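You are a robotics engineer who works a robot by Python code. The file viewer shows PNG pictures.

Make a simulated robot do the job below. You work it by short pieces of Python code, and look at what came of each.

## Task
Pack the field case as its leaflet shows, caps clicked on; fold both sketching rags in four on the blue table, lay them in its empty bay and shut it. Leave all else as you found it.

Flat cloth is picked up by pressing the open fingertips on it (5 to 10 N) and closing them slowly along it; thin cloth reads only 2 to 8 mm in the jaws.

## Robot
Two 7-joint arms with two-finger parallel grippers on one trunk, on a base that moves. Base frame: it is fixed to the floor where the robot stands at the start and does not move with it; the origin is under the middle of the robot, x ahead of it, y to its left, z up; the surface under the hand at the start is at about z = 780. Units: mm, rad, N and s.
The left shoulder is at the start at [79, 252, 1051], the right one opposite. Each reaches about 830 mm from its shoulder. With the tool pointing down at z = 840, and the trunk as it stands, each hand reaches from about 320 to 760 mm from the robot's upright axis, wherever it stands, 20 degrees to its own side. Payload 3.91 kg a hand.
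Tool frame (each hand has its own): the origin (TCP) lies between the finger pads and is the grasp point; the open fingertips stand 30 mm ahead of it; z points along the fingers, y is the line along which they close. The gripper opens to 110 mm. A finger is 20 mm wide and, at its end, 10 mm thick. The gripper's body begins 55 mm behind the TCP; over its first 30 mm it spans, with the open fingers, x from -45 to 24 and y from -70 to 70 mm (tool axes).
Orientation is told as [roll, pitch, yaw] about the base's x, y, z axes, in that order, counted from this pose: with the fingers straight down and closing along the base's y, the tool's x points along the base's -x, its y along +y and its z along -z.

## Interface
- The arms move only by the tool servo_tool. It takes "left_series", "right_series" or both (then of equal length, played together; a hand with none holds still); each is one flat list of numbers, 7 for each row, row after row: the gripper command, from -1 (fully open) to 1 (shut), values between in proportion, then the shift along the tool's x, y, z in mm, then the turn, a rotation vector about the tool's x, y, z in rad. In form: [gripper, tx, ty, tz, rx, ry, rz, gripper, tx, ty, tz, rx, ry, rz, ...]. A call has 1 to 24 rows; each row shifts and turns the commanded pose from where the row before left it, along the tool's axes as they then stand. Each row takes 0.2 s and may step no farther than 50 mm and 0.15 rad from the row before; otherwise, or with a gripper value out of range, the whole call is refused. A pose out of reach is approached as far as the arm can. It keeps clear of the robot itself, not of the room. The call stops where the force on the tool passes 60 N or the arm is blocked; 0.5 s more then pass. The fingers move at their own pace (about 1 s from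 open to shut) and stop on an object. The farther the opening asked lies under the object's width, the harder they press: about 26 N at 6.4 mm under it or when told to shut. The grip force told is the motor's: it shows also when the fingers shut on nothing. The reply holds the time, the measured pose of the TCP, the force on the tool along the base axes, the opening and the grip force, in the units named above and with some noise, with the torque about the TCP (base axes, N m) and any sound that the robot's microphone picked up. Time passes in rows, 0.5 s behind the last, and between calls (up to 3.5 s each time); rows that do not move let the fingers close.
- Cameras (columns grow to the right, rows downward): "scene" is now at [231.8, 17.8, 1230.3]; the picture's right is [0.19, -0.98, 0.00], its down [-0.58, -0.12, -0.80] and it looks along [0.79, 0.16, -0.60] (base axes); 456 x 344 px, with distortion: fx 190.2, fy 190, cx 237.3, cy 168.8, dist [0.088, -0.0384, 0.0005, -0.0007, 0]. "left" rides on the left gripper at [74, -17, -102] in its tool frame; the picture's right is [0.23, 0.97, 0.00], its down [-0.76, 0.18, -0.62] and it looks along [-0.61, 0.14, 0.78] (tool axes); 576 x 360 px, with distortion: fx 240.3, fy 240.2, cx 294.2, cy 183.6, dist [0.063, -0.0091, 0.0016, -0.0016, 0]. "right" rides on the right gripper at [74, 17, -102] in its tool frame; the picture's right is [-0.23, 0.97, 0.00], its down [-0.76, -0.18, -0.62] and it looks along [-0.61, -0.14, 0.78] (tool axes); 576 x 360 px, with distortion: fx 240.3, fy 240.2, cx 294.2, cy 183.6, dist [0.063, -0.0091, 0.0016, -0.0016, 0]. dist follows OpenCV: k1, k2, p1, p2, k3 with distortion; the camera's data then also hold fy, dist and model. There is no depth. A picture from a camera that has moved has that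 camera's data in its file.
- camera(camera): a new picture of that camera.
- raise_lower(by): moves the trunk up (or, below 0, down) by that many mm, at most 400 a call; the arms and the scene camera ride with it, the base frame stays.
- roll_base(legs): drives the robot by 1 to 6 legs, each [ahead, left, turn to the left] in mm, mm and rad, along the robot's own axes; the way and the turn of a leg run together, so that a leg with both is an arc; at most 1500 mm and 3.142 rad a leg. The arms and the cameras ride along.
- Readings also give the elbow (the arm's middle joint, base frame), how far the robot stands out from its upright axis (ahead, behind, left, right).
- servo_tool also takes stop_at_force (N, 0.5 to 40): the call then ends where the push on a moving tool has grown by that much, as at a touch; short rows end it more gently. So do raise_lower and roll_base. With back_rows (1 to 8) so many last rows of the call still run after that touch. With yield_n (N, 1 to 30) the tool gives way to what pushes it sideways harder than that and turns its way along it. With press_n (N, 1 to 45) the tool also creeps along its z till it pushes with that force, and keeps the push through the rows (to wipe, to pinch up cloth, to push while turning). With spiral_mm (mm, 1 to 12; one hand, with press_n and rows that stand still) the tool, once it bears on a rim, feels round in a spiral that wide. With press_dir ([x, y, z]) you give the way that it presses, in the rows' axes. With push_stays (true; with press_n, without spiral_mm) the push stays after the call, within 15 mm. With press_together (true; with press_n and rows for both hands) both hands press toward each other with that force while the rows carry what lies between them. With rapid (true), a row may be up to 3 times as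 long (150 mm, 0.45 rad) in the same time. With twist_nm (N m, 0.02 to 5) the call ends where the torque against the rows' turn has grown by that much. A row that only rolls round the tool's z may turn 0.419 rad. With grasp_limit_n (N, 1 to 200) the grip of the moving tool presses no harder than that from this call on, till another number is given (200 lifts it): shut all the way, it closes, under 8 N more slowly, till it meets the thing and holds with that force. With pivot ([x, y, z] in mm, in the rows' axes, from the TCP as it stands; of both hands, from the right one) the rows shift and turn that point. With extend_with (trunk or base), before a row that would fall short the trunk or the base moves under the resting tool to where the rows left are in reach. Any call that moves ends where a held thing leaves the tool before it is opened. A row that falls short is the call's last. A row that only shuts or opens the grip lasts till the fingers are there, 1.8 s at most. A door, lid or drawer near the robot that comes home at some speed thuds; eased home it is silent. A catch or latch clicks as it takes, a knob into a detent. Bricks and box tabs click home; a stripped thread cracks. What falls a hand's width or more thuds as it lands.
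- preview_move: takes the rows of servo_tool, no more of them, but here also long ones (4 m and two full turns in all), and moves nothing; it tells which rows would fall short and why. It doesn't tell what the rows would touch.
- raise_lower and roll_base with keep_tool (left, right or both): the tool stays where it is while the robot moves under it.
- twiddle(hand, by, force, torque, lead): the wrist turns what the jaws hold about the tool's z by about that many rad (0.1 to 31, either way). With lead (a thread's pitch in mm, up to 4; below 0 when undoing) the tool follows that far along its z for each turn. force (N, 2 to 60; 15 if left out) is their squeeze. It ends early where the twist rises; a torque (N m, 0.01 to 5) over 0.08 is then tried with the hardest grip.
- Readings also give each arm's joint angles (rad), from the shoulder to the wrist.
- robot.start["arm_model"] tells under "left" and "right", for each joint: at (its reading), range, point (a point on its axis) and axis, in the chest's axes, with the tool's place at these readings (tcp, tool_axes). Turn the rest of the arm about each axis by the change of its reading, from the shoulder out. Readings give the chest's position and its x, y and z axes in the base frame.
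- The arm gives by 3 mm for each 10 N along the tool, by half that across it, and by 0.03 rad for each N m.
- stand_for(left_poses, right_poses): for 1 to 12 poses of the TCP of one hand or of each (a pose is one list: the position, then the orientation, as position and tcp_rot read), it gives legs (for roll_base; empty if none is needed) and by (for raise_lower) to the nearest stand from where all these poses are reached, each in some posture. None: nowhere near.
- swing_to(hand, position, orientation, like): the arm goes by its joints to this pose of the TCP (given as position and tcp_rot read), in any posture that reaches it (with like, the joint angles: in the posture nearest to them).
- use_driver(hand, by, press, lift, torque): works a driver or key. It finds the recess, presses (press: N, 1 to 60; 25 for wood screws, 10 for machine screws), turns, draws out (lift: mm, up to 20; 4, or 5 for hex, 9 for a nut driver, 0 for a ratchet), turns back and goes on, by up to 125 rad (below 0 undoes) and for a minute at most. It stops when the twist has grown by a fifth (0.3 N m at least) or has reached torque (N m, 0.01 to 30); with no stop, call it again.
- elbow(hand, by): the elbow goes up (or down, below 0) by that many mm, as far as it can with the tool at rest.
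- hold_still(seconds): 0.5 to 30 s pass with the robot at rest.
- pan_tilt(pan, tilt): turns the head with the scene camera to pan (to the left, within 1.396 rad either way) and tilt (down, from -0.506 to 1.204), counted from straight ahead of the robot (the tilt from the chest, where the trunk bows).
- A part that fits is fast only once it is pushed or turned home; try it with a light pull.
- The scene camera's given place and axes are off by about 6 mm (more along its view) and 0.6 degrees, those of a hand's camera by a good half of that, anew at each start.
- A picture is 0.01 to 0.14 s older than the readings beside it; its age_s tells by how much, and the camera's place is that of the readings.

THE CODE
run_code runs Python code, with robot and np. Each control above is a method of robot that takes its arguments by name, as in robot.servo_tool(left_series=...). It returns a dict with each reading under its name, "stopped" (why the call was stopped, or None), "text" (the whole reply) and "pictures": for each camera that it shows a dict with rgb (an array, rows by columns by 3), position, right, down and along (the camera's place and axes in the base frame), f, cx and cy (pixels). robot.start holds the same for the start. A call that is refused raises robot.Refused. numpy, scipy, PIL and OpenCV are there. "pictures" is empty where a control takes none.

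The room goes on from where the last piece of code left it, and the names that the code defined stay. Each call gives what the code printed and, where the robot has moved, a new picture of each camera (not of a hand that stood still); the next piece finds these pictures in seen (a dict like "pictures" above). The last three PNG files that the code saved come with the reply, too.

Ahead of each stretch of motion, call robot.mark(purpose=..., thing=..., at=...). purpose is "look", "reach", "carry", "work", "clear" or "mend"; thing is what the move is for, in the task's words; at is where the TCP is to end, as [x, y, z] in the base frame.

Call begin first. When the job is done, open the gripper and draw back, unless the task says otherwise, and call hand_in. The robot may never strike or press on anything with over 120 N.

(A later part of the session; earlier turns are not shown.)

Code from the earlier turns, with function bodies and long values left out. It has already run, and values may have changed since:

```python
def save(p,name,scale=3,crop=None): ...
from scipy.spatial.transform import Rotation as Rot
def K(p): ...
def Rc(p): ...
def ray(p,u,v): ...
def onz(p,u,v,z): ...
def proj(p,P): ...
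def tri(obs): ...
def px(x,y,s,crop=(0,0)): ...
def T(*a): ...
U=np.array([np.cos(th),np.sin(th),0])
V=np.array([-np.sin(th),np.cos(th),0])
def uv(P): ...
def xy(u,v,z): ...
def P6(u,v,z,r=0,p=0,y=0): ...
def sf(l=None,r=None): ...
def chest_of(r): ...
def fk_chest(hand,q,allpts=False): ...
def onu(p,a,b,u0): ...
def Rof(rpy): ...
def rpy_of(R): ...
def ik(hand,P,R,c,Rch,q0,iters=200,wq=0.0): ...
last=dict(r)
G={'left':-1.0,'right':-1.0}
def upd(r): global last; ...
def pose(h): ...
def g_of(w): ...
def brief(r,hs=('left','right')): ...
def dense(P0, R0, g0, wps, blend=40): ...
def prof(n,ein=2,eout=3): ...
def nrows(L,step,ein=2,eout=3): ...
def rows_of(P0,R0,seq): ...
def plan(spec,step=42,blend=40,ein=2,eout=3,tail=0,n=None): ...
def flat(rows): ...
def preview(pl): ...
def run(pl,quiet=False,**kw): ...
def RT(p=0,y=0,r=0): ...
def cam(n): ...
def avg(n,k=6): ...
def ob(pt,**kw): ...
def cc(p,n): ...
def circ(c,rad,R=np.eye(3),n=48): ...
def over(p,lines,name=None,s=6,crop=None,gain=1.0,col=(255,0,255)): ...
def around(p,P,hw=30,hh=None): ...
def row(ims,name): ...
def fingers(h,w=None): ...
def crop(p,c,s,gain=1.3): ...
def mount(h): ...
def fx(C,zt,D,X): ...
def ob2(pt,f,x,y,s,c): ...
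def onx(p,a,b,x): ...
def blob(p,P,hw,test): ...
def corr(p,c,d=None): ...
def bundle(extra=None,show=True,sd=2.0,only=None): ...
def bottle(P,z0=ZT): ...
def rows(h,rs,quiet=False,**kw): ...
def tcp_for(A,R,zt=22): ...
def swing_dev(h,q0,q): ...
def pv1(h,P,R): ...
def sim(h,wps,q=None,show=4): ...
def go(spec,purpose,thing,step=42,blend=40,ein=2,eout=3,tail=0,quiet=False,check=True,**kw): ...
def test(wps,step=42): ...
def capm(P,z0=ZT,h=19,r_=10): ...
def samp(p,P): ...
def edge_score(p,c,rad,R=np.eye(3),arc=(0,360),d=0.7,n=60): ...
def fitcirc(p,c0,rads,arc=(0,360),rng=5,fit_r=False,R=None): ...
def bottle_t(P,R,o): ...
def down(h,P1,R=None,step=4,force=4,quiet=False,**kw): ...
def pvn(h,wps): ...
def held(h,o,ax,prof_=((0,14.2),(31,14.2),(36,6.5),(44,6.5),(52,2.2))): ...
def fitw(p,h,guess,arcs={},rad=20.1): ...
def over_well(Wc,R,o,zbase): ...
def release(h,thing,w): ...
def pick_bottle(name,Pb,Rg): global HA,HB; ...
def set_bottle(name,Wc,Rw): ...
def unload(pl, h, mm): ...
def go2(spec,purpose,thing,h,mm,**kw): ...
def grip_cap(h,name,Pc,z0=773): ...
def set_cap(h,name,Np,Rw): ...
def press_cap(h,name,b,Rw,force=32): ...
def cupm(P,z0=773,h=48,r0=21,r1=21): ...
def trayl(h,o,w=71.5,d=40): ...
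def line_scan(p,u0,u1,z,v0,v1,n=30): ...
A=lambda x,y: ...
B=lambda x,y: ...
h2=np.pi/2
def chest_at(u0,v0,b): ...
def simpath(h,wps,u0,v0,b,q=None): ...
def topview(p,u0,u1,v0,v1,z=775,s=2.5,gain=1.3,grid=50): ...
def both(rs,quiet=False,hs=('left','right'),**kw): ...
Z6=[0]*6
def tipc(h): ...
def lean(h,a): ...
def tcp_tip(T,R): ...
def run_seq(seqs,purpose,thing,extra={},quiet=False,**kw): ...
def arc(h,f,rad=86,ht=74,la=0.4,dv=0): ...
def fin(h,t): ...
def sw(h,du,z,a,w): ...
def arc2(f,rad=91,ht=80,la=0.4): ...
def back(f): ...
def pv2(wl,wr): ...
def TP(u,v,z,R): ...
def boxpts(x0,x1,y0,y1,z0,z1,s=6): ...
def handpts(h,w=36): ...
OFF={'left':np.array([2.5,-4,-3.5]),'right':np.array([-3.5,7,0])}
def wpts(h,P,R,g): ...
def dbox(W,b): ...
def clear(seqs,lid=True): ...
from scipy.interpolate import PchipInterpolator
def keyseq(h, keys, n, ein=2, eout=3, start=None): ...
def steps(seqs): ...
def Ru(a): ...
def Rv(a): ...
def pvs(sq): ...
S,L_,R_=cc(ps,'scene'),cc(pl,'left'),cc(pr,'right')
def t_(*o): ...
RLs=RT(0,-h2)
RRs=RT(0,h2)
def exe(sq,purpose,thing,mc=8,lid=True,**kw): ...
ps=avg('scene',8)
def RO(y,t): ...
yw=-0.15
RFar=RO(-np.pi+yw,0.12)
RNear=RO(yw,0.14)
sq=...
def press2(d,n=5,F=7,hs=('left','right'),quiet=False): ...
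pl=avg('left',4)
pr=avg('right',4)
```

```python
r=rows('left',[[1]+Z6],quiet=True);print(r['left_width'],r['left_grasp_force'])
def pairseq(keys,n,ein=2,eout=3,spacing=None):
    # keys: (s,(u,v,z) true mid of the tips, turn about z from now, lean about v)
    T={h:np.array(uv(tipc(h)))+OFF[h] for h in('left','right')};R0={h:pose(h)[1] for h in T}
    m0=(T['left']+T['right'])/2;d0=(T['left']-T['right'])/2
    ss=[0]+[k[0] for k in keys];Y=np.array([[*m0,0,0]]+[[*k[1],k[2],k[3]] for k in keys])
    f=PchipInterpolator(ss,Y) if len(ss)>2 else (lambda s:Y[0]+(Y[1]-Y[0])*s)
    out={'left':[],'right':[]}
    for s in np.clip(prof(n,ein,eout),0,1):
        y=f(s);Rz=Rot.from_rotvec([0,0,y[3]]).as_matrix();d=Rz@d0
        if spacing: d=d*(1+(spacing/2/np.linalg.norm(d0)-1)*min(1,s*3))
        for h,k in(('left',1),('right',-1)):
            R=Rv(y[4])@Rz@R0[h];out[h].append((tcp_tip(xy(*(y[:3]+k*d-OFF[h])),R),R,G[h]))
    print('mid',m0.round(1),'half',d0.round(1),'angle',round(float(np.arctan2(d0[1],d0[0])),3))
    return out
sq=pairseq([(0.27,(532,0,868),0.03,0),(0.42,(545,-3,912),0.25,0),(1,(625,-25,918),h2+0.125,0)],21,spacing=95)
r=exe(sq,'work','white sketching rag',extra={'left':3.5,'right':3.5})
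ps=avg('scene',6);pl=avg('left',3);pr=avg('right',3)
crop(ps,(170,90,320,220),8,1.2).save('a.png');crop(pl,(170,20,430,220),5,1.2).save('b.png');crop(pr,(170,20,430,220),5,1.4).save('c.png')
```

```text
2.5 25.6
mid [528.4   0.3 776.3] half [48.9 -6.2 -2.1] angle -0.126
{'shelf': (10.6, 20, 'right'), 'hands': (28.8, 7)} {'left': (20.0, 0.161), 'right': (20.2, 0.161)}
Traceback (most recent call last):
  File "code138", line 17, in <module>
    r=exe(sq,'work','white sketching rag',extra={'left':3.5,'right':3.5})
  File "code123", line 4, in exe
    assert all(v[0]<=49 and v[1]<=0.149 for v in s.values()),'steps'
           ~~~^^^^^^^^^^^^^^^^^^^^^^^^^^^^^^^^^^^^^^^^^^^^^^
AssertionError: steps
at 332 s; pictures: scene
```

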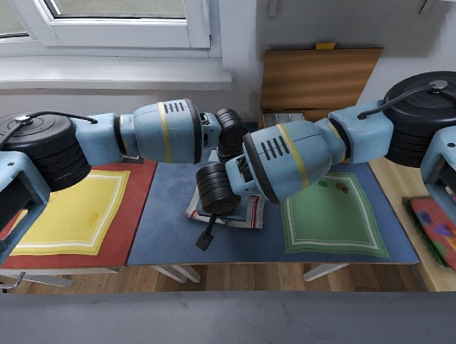

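```python
sq=pairseq([(0.22,(532,0,868),0.03,0),(0.36,(545,-3,912),0.25,-0.03),(1,(625,-25,918),h2+0.125,-0.3)],22,spacing=95)
r=exe(sq,'work','white sketching rag',extra={'left':3.5,'right':3.5})
ps=avg('scene',6);pl=avg('left',3);pr=avg('right',3)
crop(ps,(170,90,320,220),8,1.2).save('a.png');crop(pl,(170,20,430,220),5,1.2).save('b.png');crop(pr,(170,20,430,220),5,1.4).save('c.png')
```

```text
mid [528.4   0.3 776.3] half [48.9 -6.2 -2.1] angle -0.126
{'shelf': (53.2, 7, 'left'), 'hands': (28.7, 21)} {'left': (22.4, 0.137), 'right': (22.3, 0.137)}
t=337.2 stopped=None
 left uvz=[613.1  30.4 948.6] rot=[0.304, -0.105, -1.63] F=[0.1, -0.3, 0.4] w=2.3 gf=25.9 q=[2.02, 0.45, -1.59, 1.8, 1.29, -1.37, -0.24]
 right uvz=[620.6 -84.1 948.2] rot=[-0.302, -0.145, 1.593] F=[-0.3, 0.5, 0.0] w=4.4 gf=2.7 q=[2.24, 0.44, -1.86, 1.78, 1.44, -1.12, -0.18]
 left joints allow a turn about the tool's z of: [2.793, -3.665] | right joints allow a turn about the tool's z of: [3.142, -2.793]
at 337 s; pictures: scene, right, left, a.png, b.png, c.png
```

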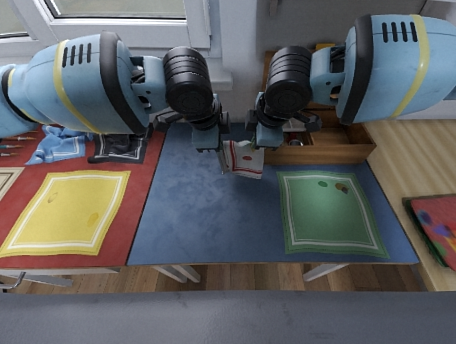

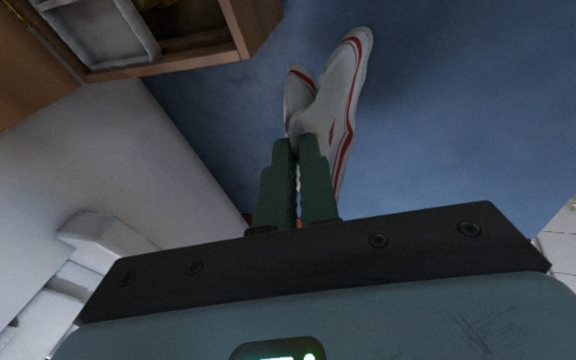

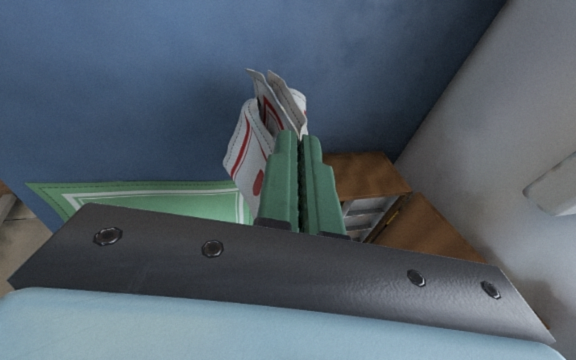

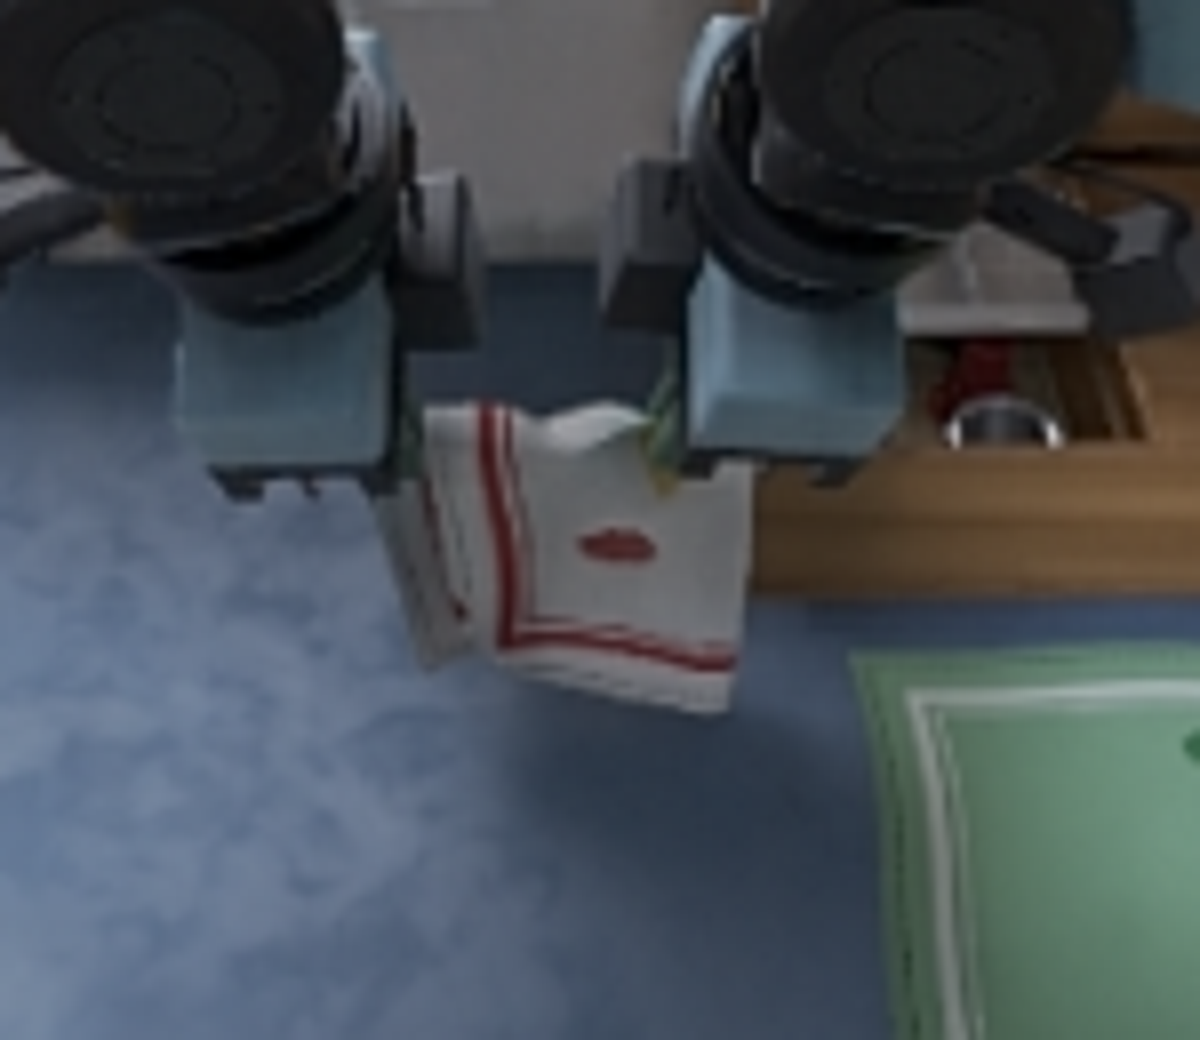

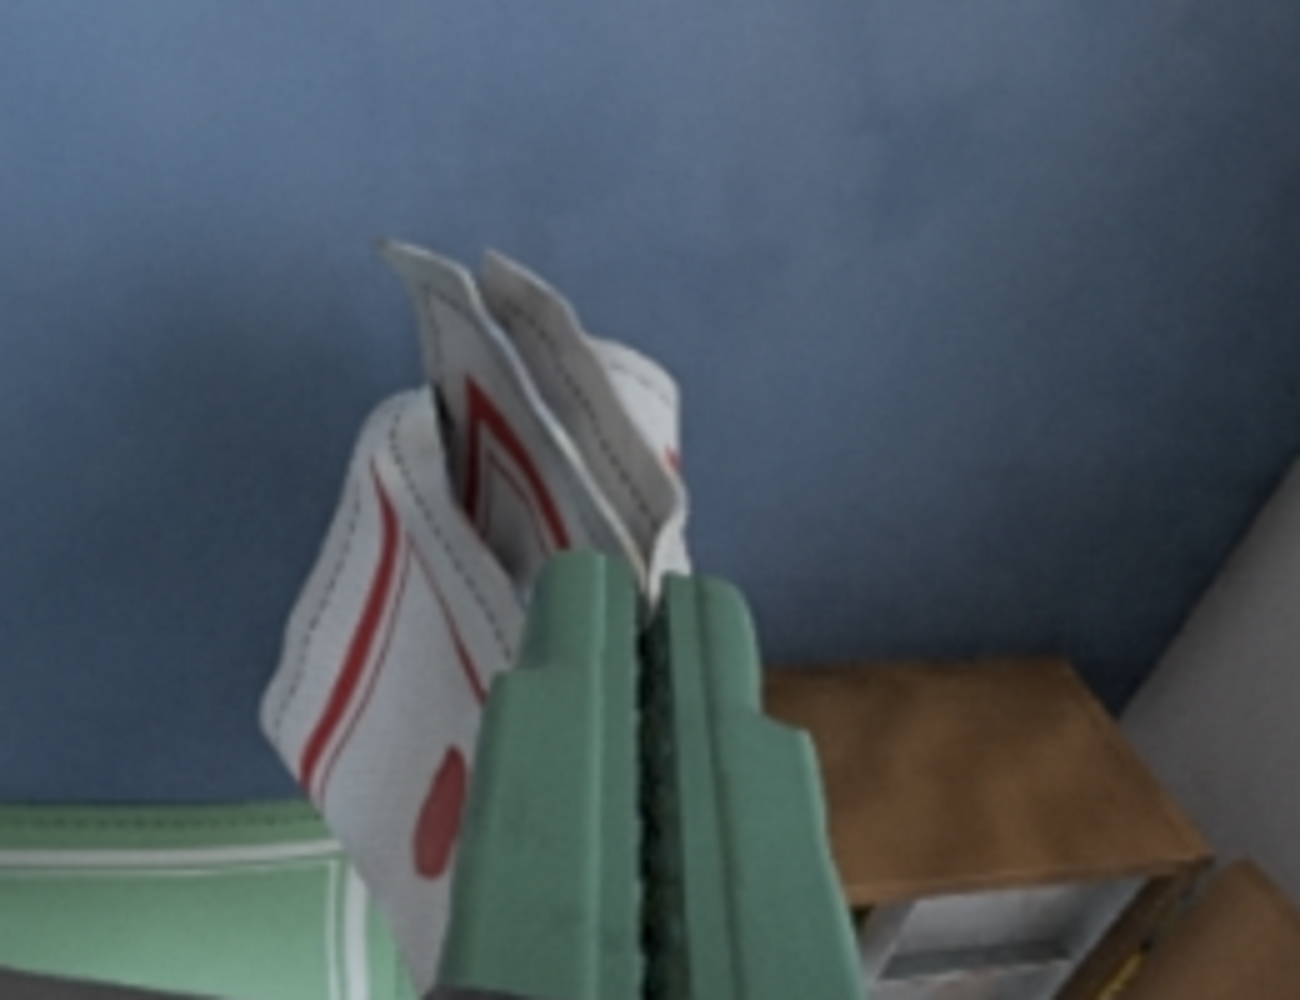

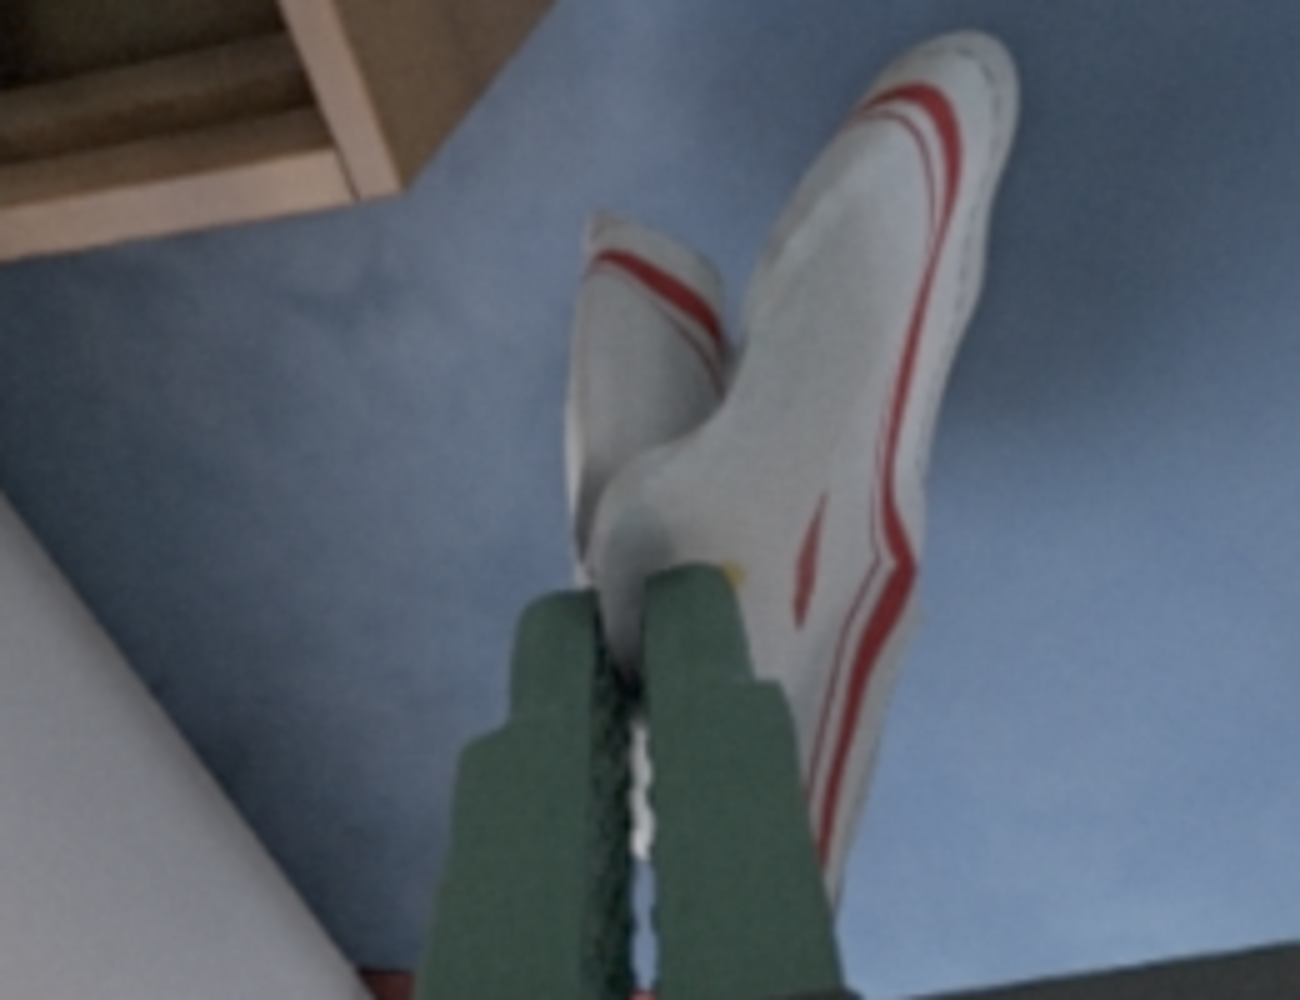

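```python
sq=pairseq([(0.25,(605,-25,880),0,0),(1,(472,-25,785.5),0,-0.03)],11,ein=2,eout=3)
r=exe(sq,'work','white sketching rag')
ps=avg('scene',6);pl=avg('left',3);pr=avg('right',3)
crop(ps,(170,130,320,260),8,1.2).save('a.png');crop(pl,(200,20,500,220),4.5,1.2).save('b.png');crop(pr,(80,20,380,220),4.5,1.4).save('c.png')
```

```text
mid [625.2 -24.9 918.2] half [-0.8 47.8 -1.6] angle 1.587
{'hands': (28.7, 0)} {'left': (28.1, 0.006), 'right': (28.1, 0.006)}
t=340.5 stopped=None
 left uvz=[458.9  29.9 816.4] rot=[0.326, -0.103, -1.637] F=[0.4, -0.6, 0.6] w=2.3 gf=26.2 q=[1.76, 0.47, -1.82, 2.22, 0.81, -1.4, 0.24]
 right uvz=[466.4 -83.4 816.5] rot=[-0.321, -0.149, 1.596] F=[-0.4, 1.1, 2.9] w=4.6 gf=4.1 q=[2.0, 0.43, -2.05, 2.22, 0.85, -1.18, 0.42]
 left joints allow a turn about the tool's z of: [4.014, -4.014] | right joints allow a turn about the tool's z of: [4.014, -4.014]
at 340 s; pictures: scene, right, left, a.png, b.png, c.png
```

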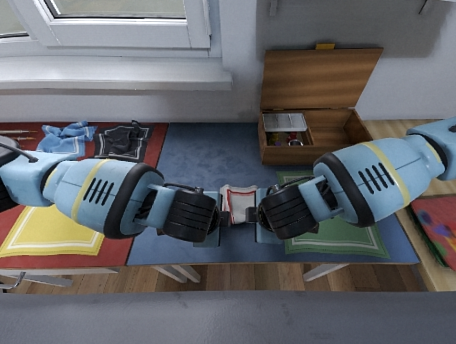

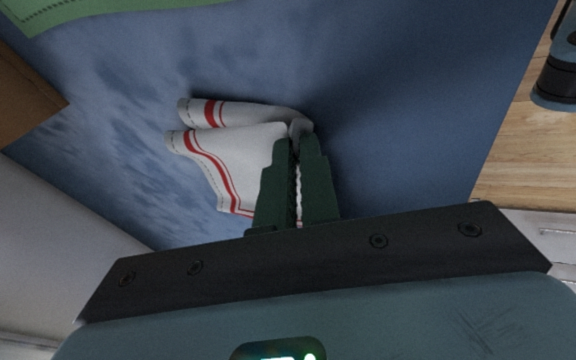

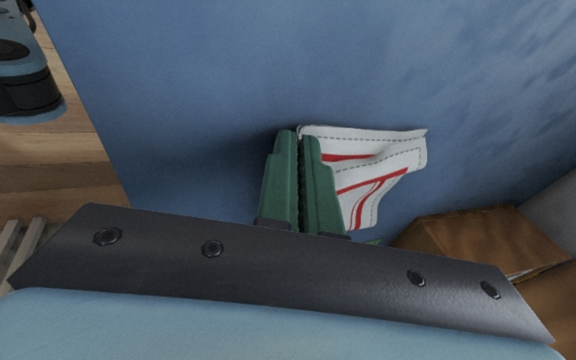

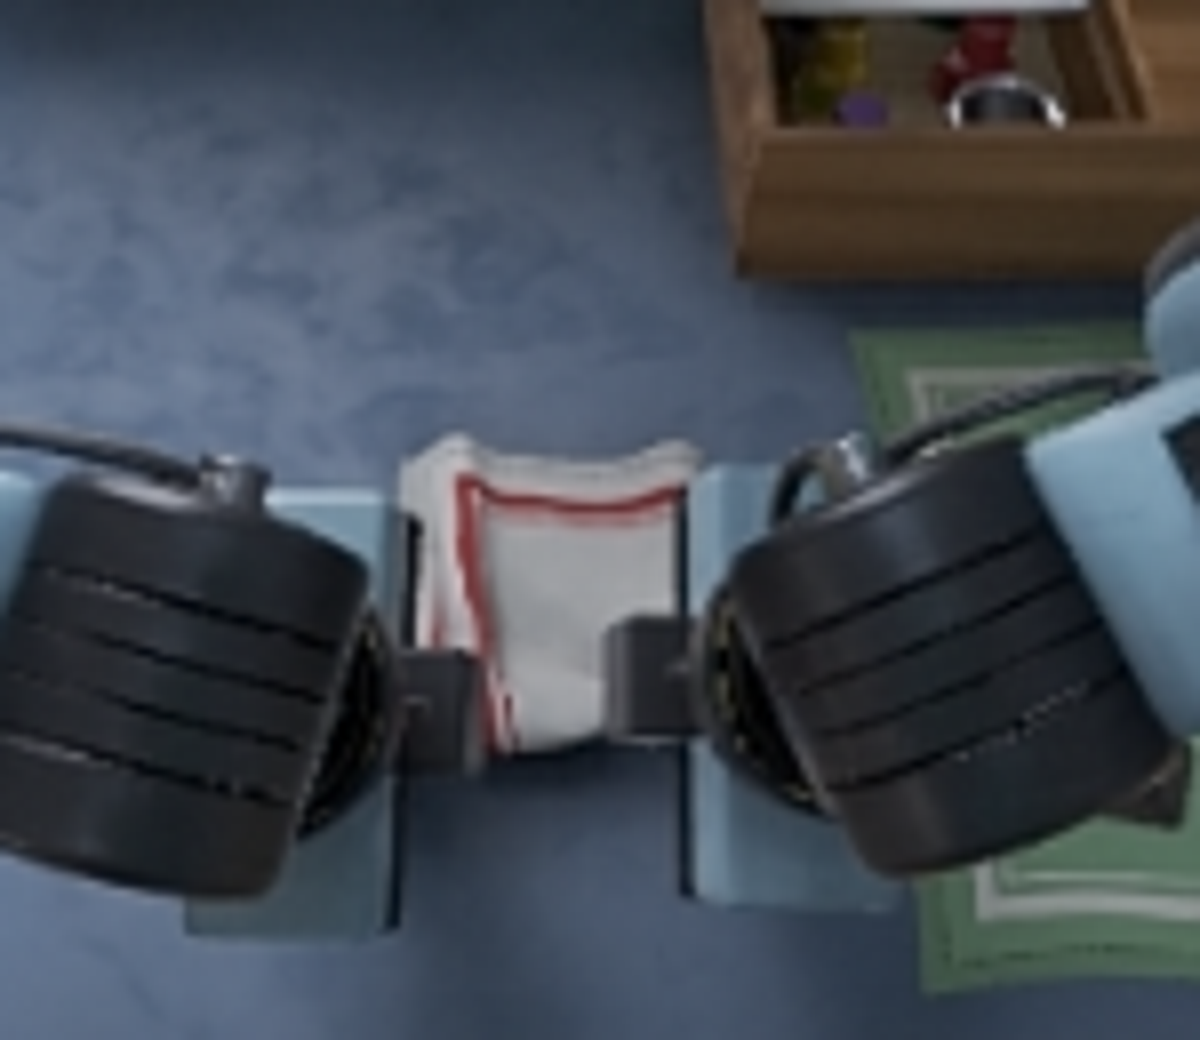

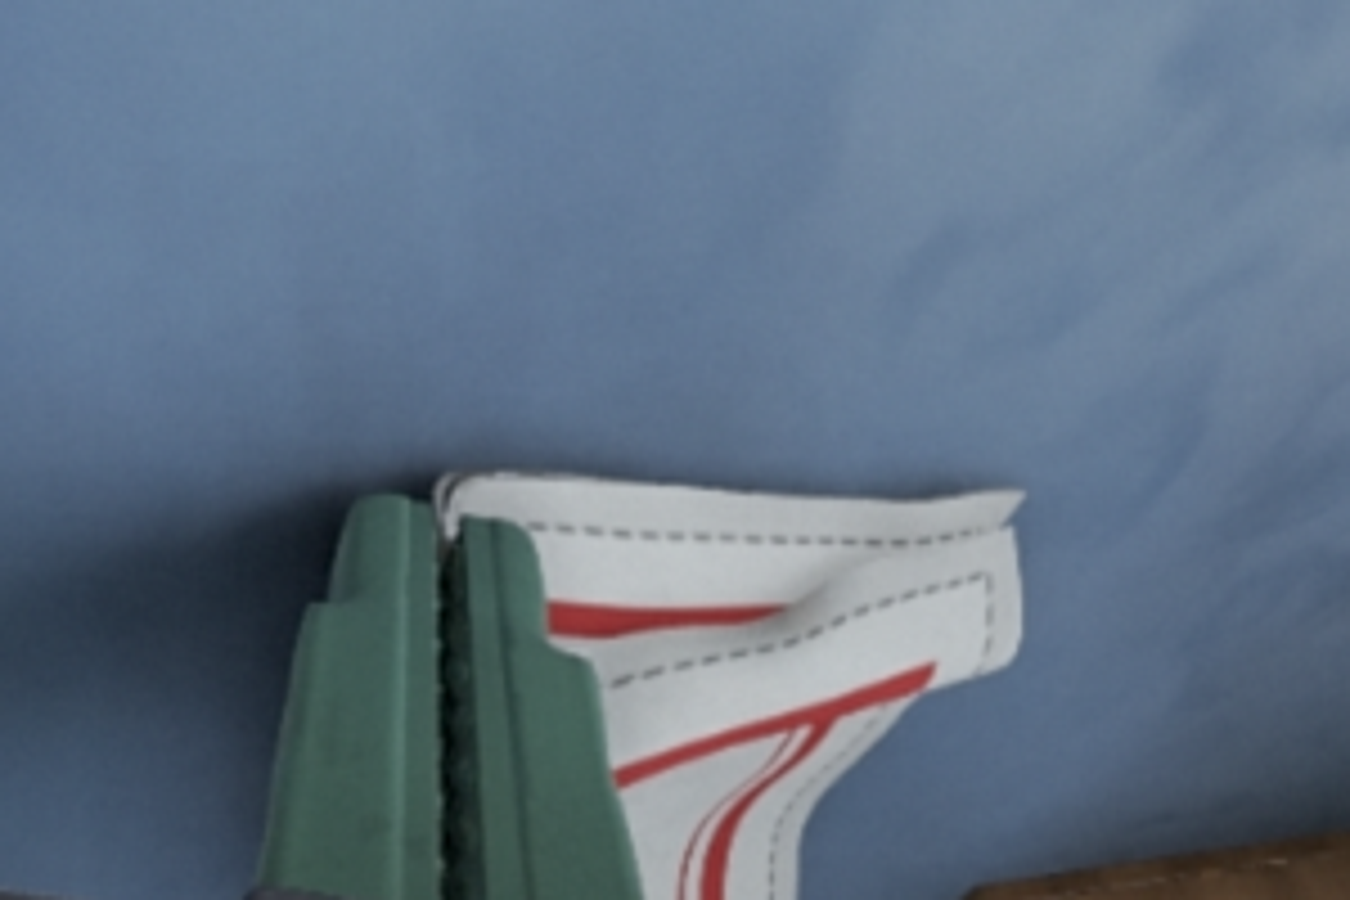

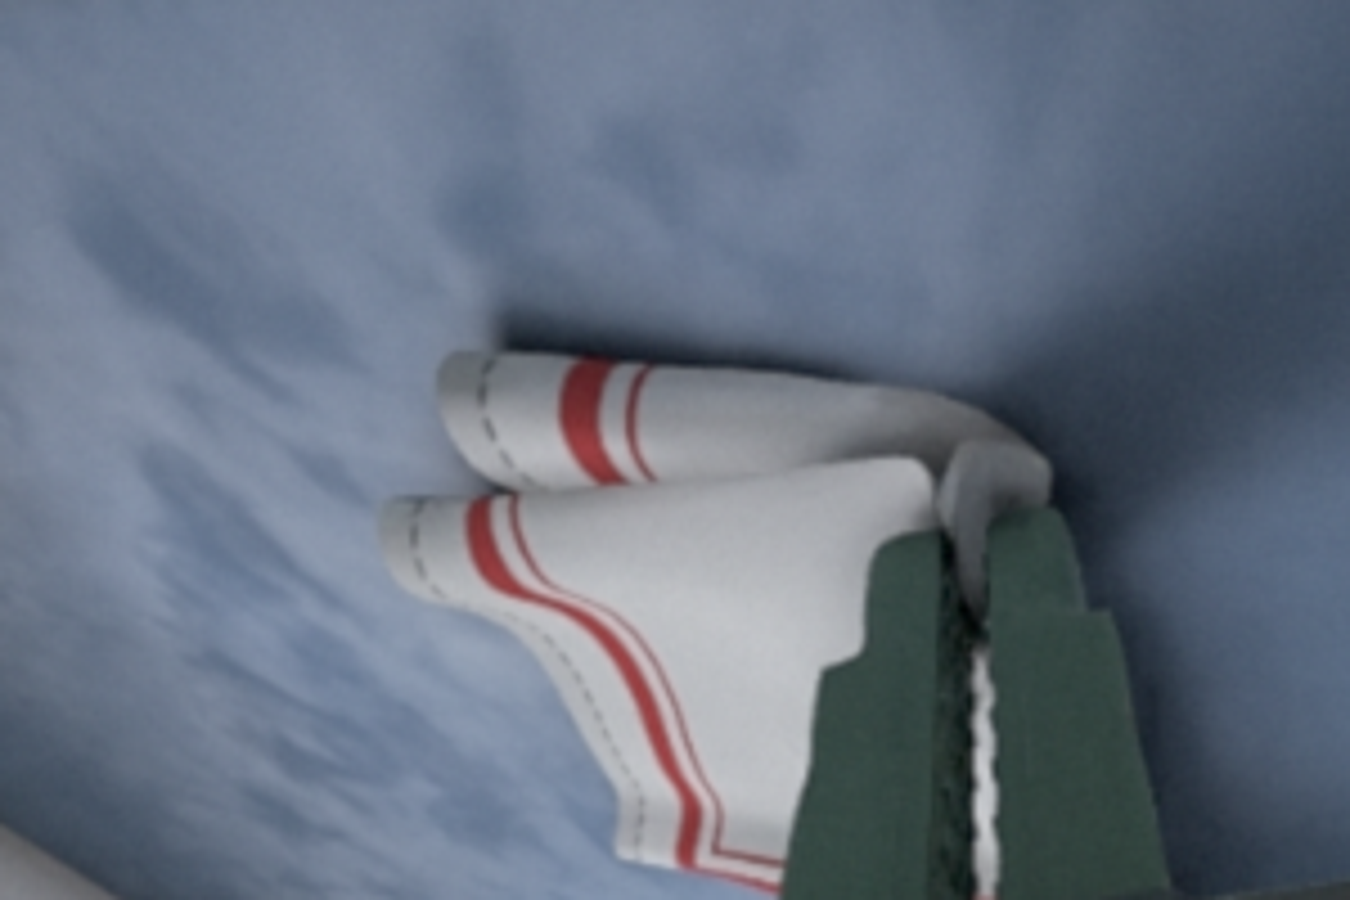

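```python
s2={}
for h,k,Rn in (('left',1,RLs),('right',-1,RRs)):
    u,v,z=uv(tipc(h));P,R=pose(h);s2[h]=[(P+[0,0,2],R,g_of(18)),(P+[0,0,5],R,g_of(36))]
    s2[h]+=keyseq(h,[(0.4,(u-10,v+k*4,z+38),R,36),(1,(512,-25+k*118,850),Rn,36)],8,ein=1,eout=2,start=s2[h][-1])
r=exe(s2,'clear','white sketching rag')
ps=avg('scene',10);pl=avg('left',3);pr=avg('right',3)
row([topview(cc(ps,'scene'),420,620,-130,80,z=779,s=4,gain=1.0),topview(cc(ps,'scene'),350,690,-450,-110,z=776,s=2.35,gain=1.1)],'a.png')
crop(pl,(0,0,576,250),2.6,1.3).save('b.png');crop(pr,(0,0,576,250),2.6,1.4).save('c.png')
```

```text
{'hands': (27.6, 0)} {'left': (27.7, 0.088), 'right': (25.3, 0.09)}
t=343.0 stopped=None
 left uvz=[511.7  93.8 880.1] rot=[0.003, -0.002, -1.57] F=[0.5, -0.2, 0.7] w=35.7 gf=0.1 q=[1.93, 0.6, -1.67, 2.02, 1.42, -1.46, -0.14]
 right uvz=[ 511.5 -143.1  880.1] rot=[-0.007, 0.0, 1.57] F=[0.1, 0.1, 0.4] w=35.9 gf=0.1 q=[2.19, 0.55, -1.96, 2.02, 1.55, -1.23, -0.12]
 left joints allow a turn about the tool's z of: [2.793, -3.142] | right joints allow a turn about the tool's z of: [3.142, -2.793]
at 343 s; pictures: scene, right, left, a.png, b.png, c.png
```

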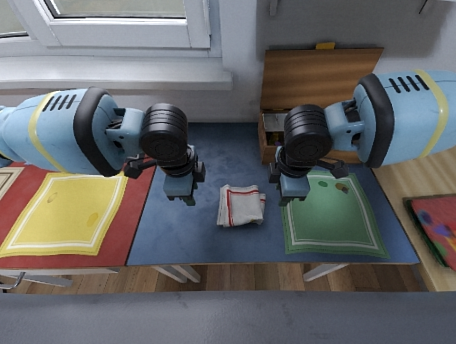

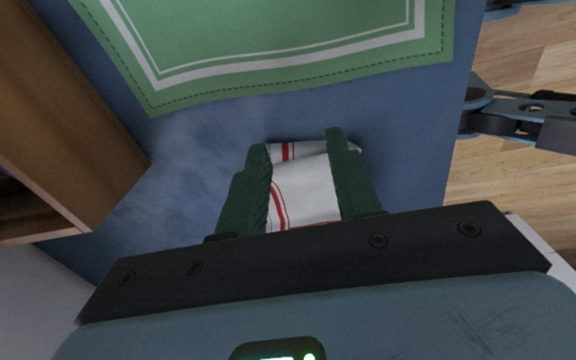

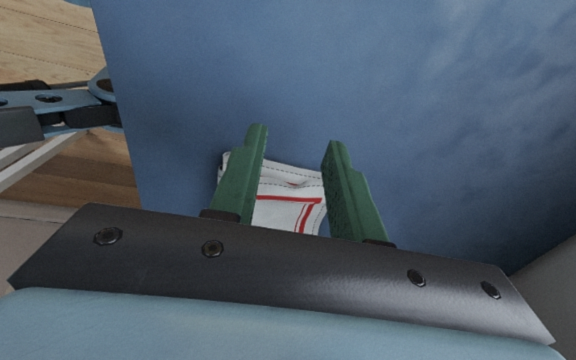

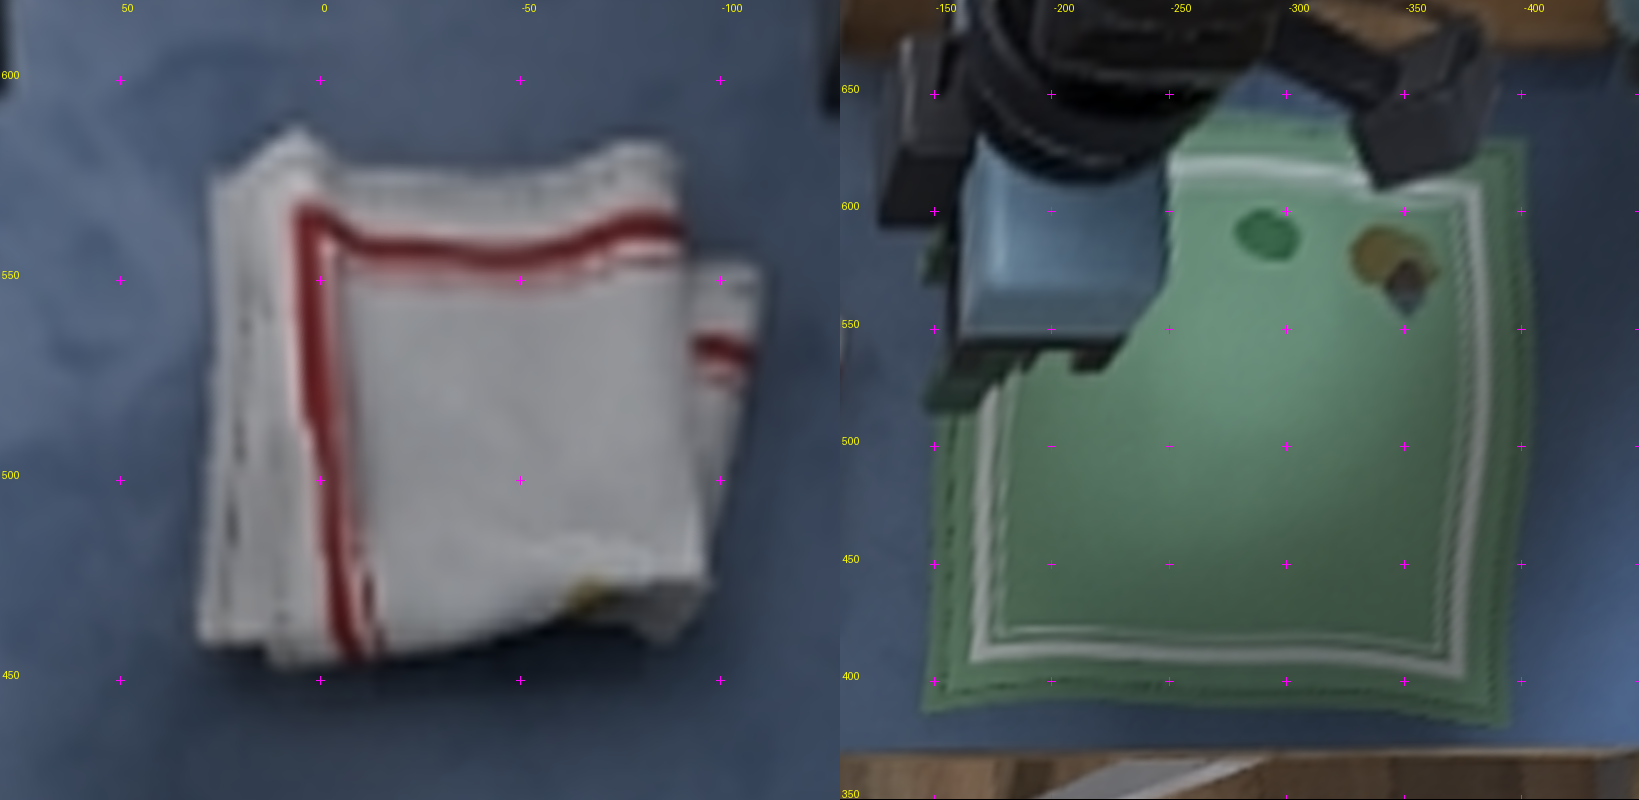

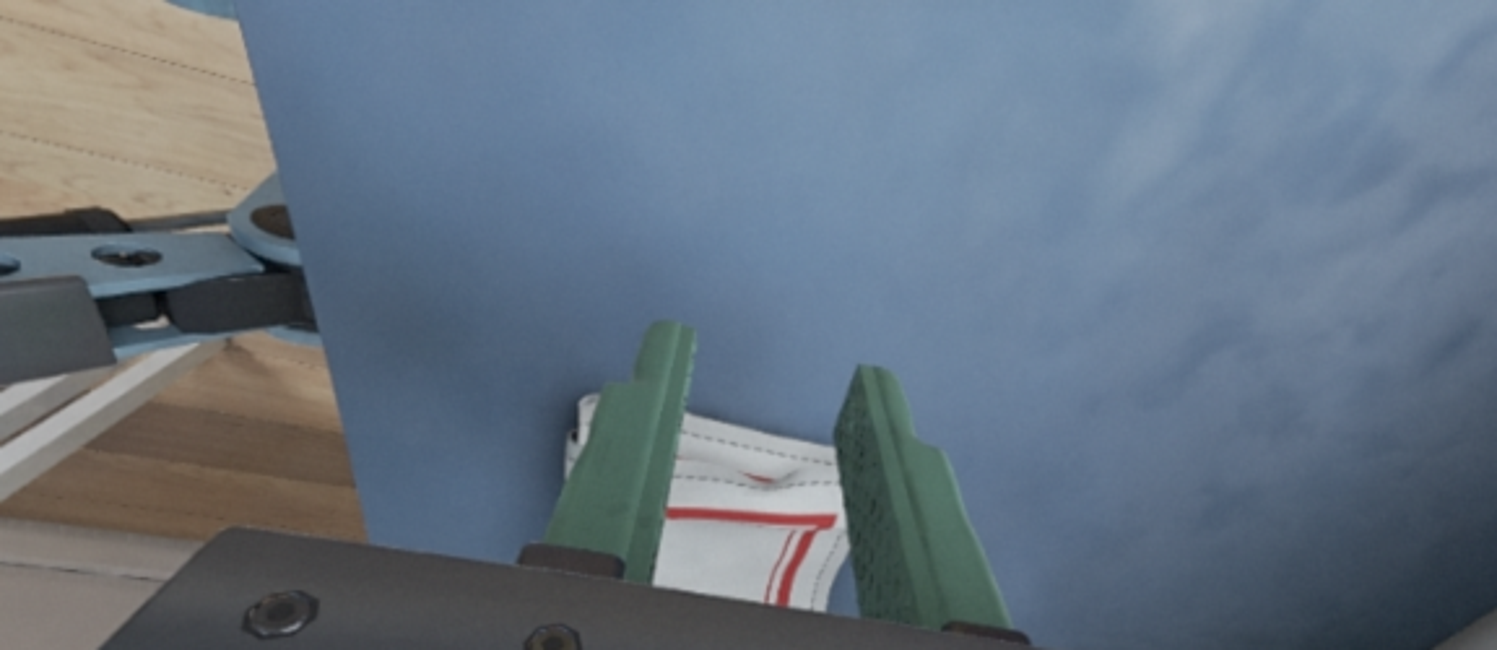

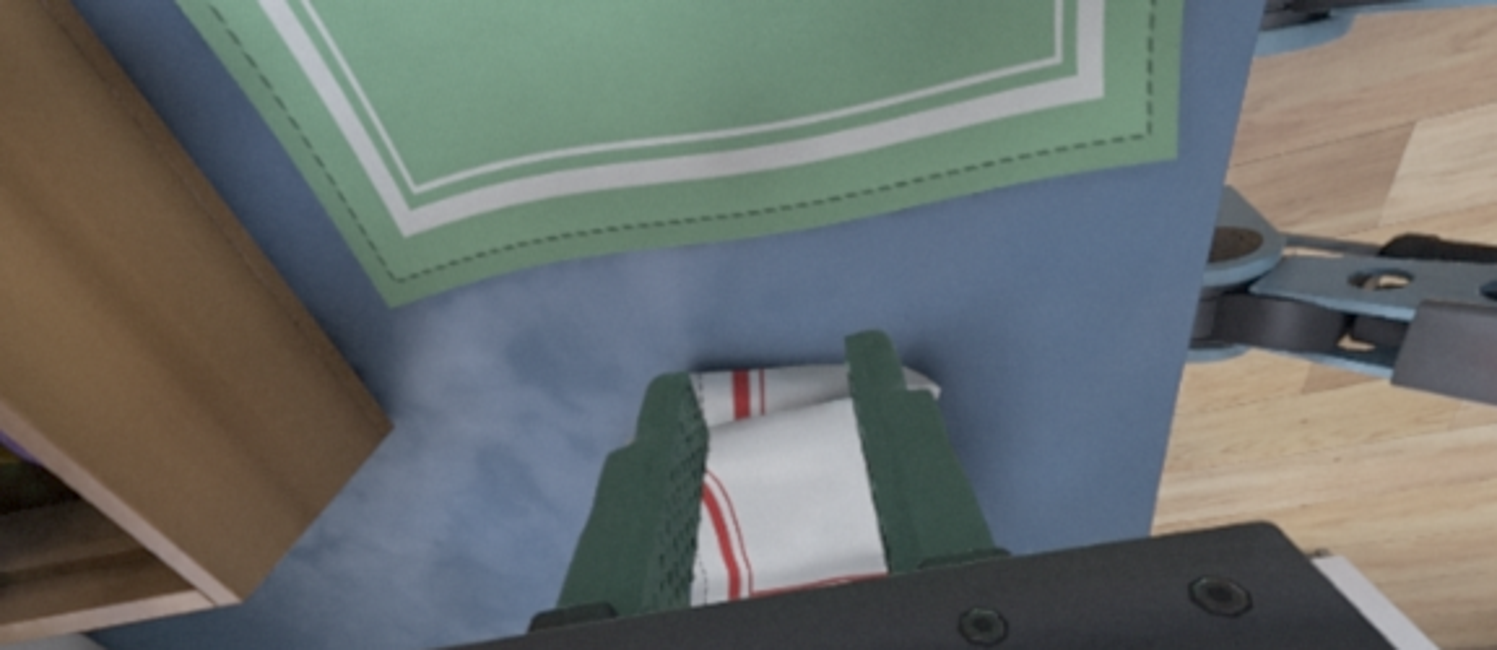

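```python
crop(ps,(140,250,400,300),6,1.3).save('a.png');crop(S,(110,250,370,300),6,1.3).save('b.png')
row([crop(pl,(0,0,160,220),4.5,1.3),crop(pr,(430,0,576,220),4.5,1.3)],'c.png')
print(last['text'][-300:])
```

```text
: [3.142, -2.793]
trunk travel left (down, up): [-403.0, 111.0]
robot x, y, heading: [87.5, -8.0, 0.208]
stands out: [480.0, 290.0, 480.0, 470.0]
chest position: [132.3, 3.4, 1147.9]
chest axes: [[0.8752, 0.184, -0.4474], [-0.2058, 0.9786, 0.0], [0.4378, 0.0921, 0.8943]]
head pan, tilt: [0.0, 0.948]
at 343 s; pictures: a.png, b.png, c.png
```

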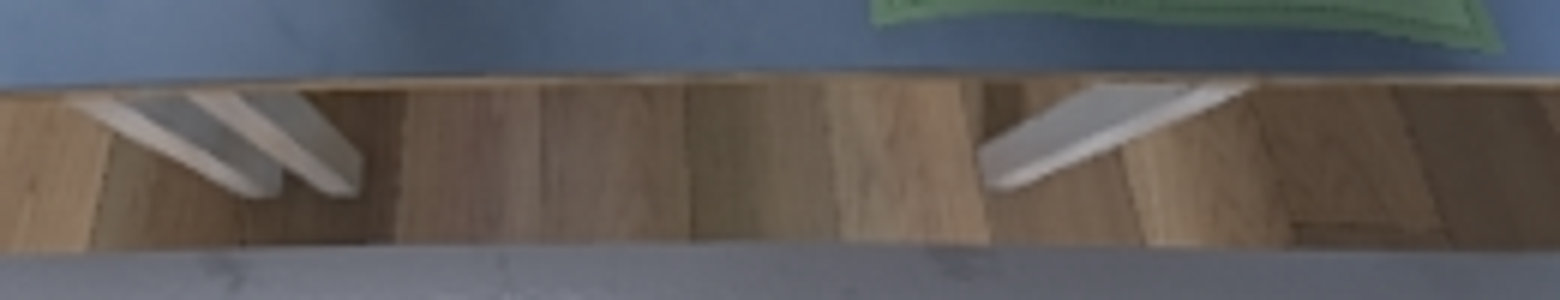

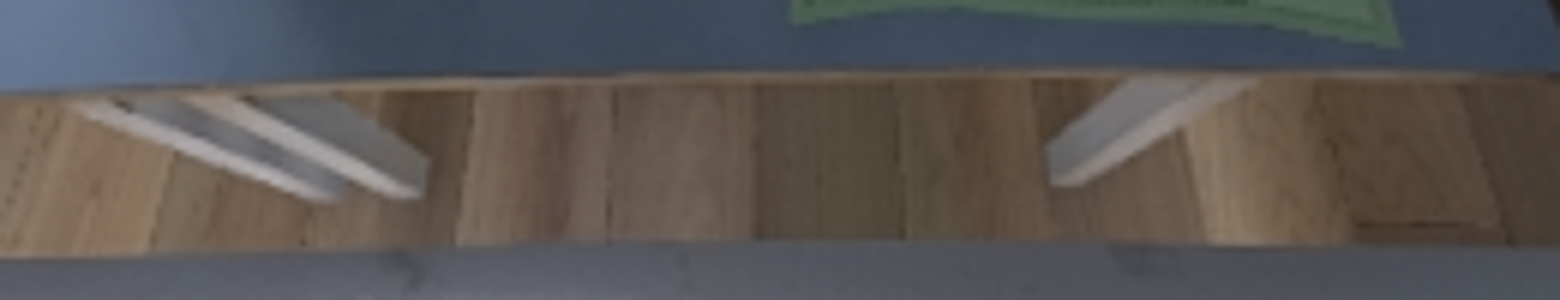

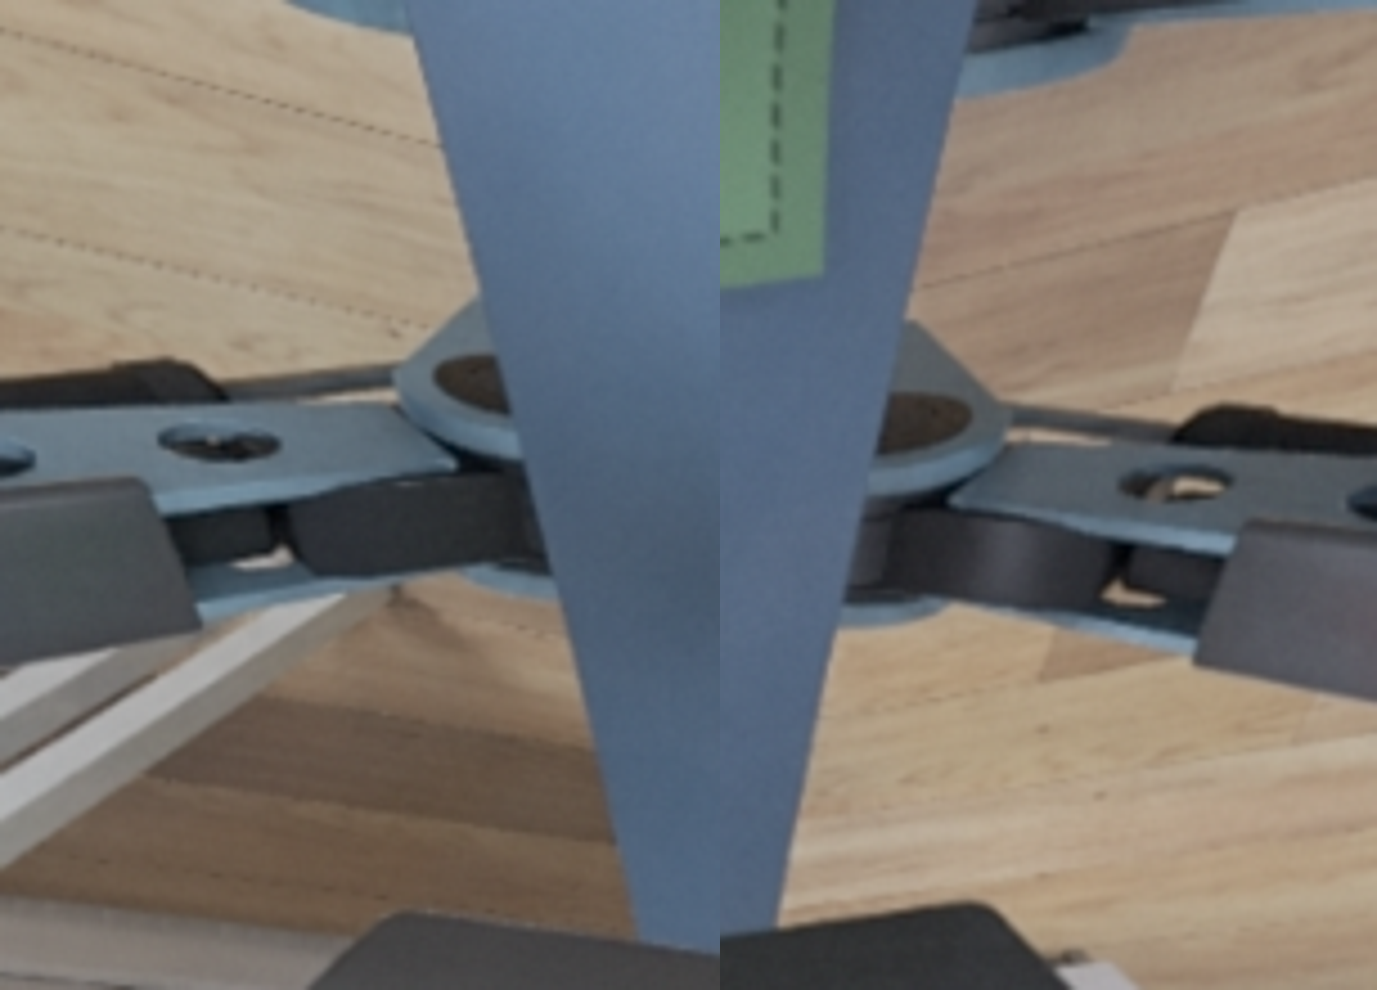

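```python
Sx=cc(ps,'scene')
print('leg foot',uv(onz(Sx,*px(985,190,6,(140,250)),0)),uv(onz(Sx,*px(1015,188,6,(140,250)),0)),uv(onz(S,*px(1053,186,6,(110,250)),0)),uv(onz(S,*px(1080,186,6,(110,250)),0)))
Lx,Rx=cc(pl,'left'),cc(pr,'right')
print(uv(Lx['position']),uv(Rx['position']),uv([87.5,-8,0]))
for z in (100,200,300,400,500,600):
    print(z,'L joint',uv(onz(Lx,*px(490,383,4.5),z)),'R joint',uv(onz(Rx,*px(905-720,420,4.5,(430,0)),z)),'L top',uv(onz(Lx,*px(400,30,4.5),z)),'R top',uv(onz(Rx,*px(970-720,95,4.5,(430,0)),z)))
print(robot.start['text'][-900:])
```

```text
leg foot [ 409.  -407.6    0. ] [ 411.  -436.4    0. ] [ 410.7 -411.3    0. ] [ 411.  -437.1    0. ]
[494.2 164.5 975.8] [ 493.9 -218.9  981.4] [ 84.  -25.9   0. ]
100 L joint [ -59.8 -247.6  100. ] R joint [-34.7 210.9 100. ] L top [-58.  -29.7 100. ] R top [-26.6  -3.2 100. ]
200 L joint [   3.5 -200.5  200. ] R joint [ 25.3 162.2 200. ] L top [  5.   -7.5 200. ] R top [ 32.5 -27.7 200. ]
300 L joint [  66.7 -153.5  300. ] R joint [ 85.3 113.4 300. ] L top [ 68.1  14.7 300. ] R top [ 91.5 -52.1 300. ]
400 L joint [ 130.  -106.4  400. ] R joint [145.3  64.6 400. ] L top [131.1  36.8 400. ] R top [150.6 -76.6 400. ]
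500 L joint [193.2 -59.4 500. ] R joint [205.2  15.9 500. ] L top [194.2  59.  500. ] R top [ 209.6 -101.1  500. ]
600 L joint [256.5 -12.3 600. ] R joint [265.2 -32.9 600. ] L top [257.2  81.2 600. ] R top [ 268.7 -125.6  600. ]
time: 0.0
left_position: [341.4, 142.3, 1155.5]
left_tcp_rot: [-0.002, 0.005, 0.002]
left_wrist_force: [0.0, 0.0, 0.0]
left_moment: [0.0, 0.0, 0.0]
left_width: 110.0
left_grasp_force: 0.0
left_joint angles: [2.806, 0.637, -1.356, 1.948, 2.332, -1.881, 1.501]
left_elbow: [299.1, 426.1, 1232.0]
right_position: [419.8, -276.8, 1095.8]
right_tcp_rot: [0.0, -0.002, -0.004]
right_wrist_force: [0.0, 0.0, 0.0]
right_moment: [0.0, 0.0, 0.0]
right_width: 110.0
right_grasp_force: 0.1
right_joint angles: [0.265, 2.377, 0.688, 1.929, 2.36, -1.501, 0.742]
right_elbow: [178.2, -467.9, 1285.9]
trunk travel left (down, up): [-314.0, 201.0]
robot x, y, heading: [1.1, -0.0, 0.003]
stands out: [470.0, 310.0, 490.0, 550.0]
chest position: [62.0, 0.0, 1062.4]
chest axes: [[0.8397, 0.0, -0.543], [0.0, 1.0, 0.0], [0.543, 0.0, 0.8397]]
head pan, tilt: [0.195, 0.639]
at 343 s; pictures: none, as the robot has not moved
```

```python
robot.mark(purpose='reach',thing='green sketching rag',at=[float(a) for a in pose('left')[0]-V*250])
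r=upd(robot.roll_base(legs=[[0,-250,0]]));brief(r)
ps=avg('scene',8);pl=avg('left',4);pr=avg('right',4)
topview(cc(ps,'scene'),360,680,-450,-100,z=776,s=3,gain=1.1).save('a.png')
row([topview(cc(pl,'left'),360,680,-300,-100,z=779,s=3.2,gain=1.2),topview(cc(pr,'right'),360,680,-450,-250,z=776,s=3.2,gain=1.3)],'b.png')
```

```text
t=345.7 stopped=None
 left uvz=[ 511.1 -164.1  880.4] rot=[0.005, 0.002, -1.569] F=[0.2, -0.2, 0.4] w=35.7 gf=0.0 q=[1.93, 0.6, -1.67, 2.02, 1.42, -1.47, -0.14]
 right uvz=[ 511.1 -401.6  880.2] rot=[-0.009, 0.0, 1.57] F=[-0.1, -0.2, 0.1] w=35.9 gf=0.0 q=[2.19, 0.55, -1.97, 2.02, 1.54, -1.23, -0.12]
at 346 s; pictures: scene, right, left, a.png, b.png
```

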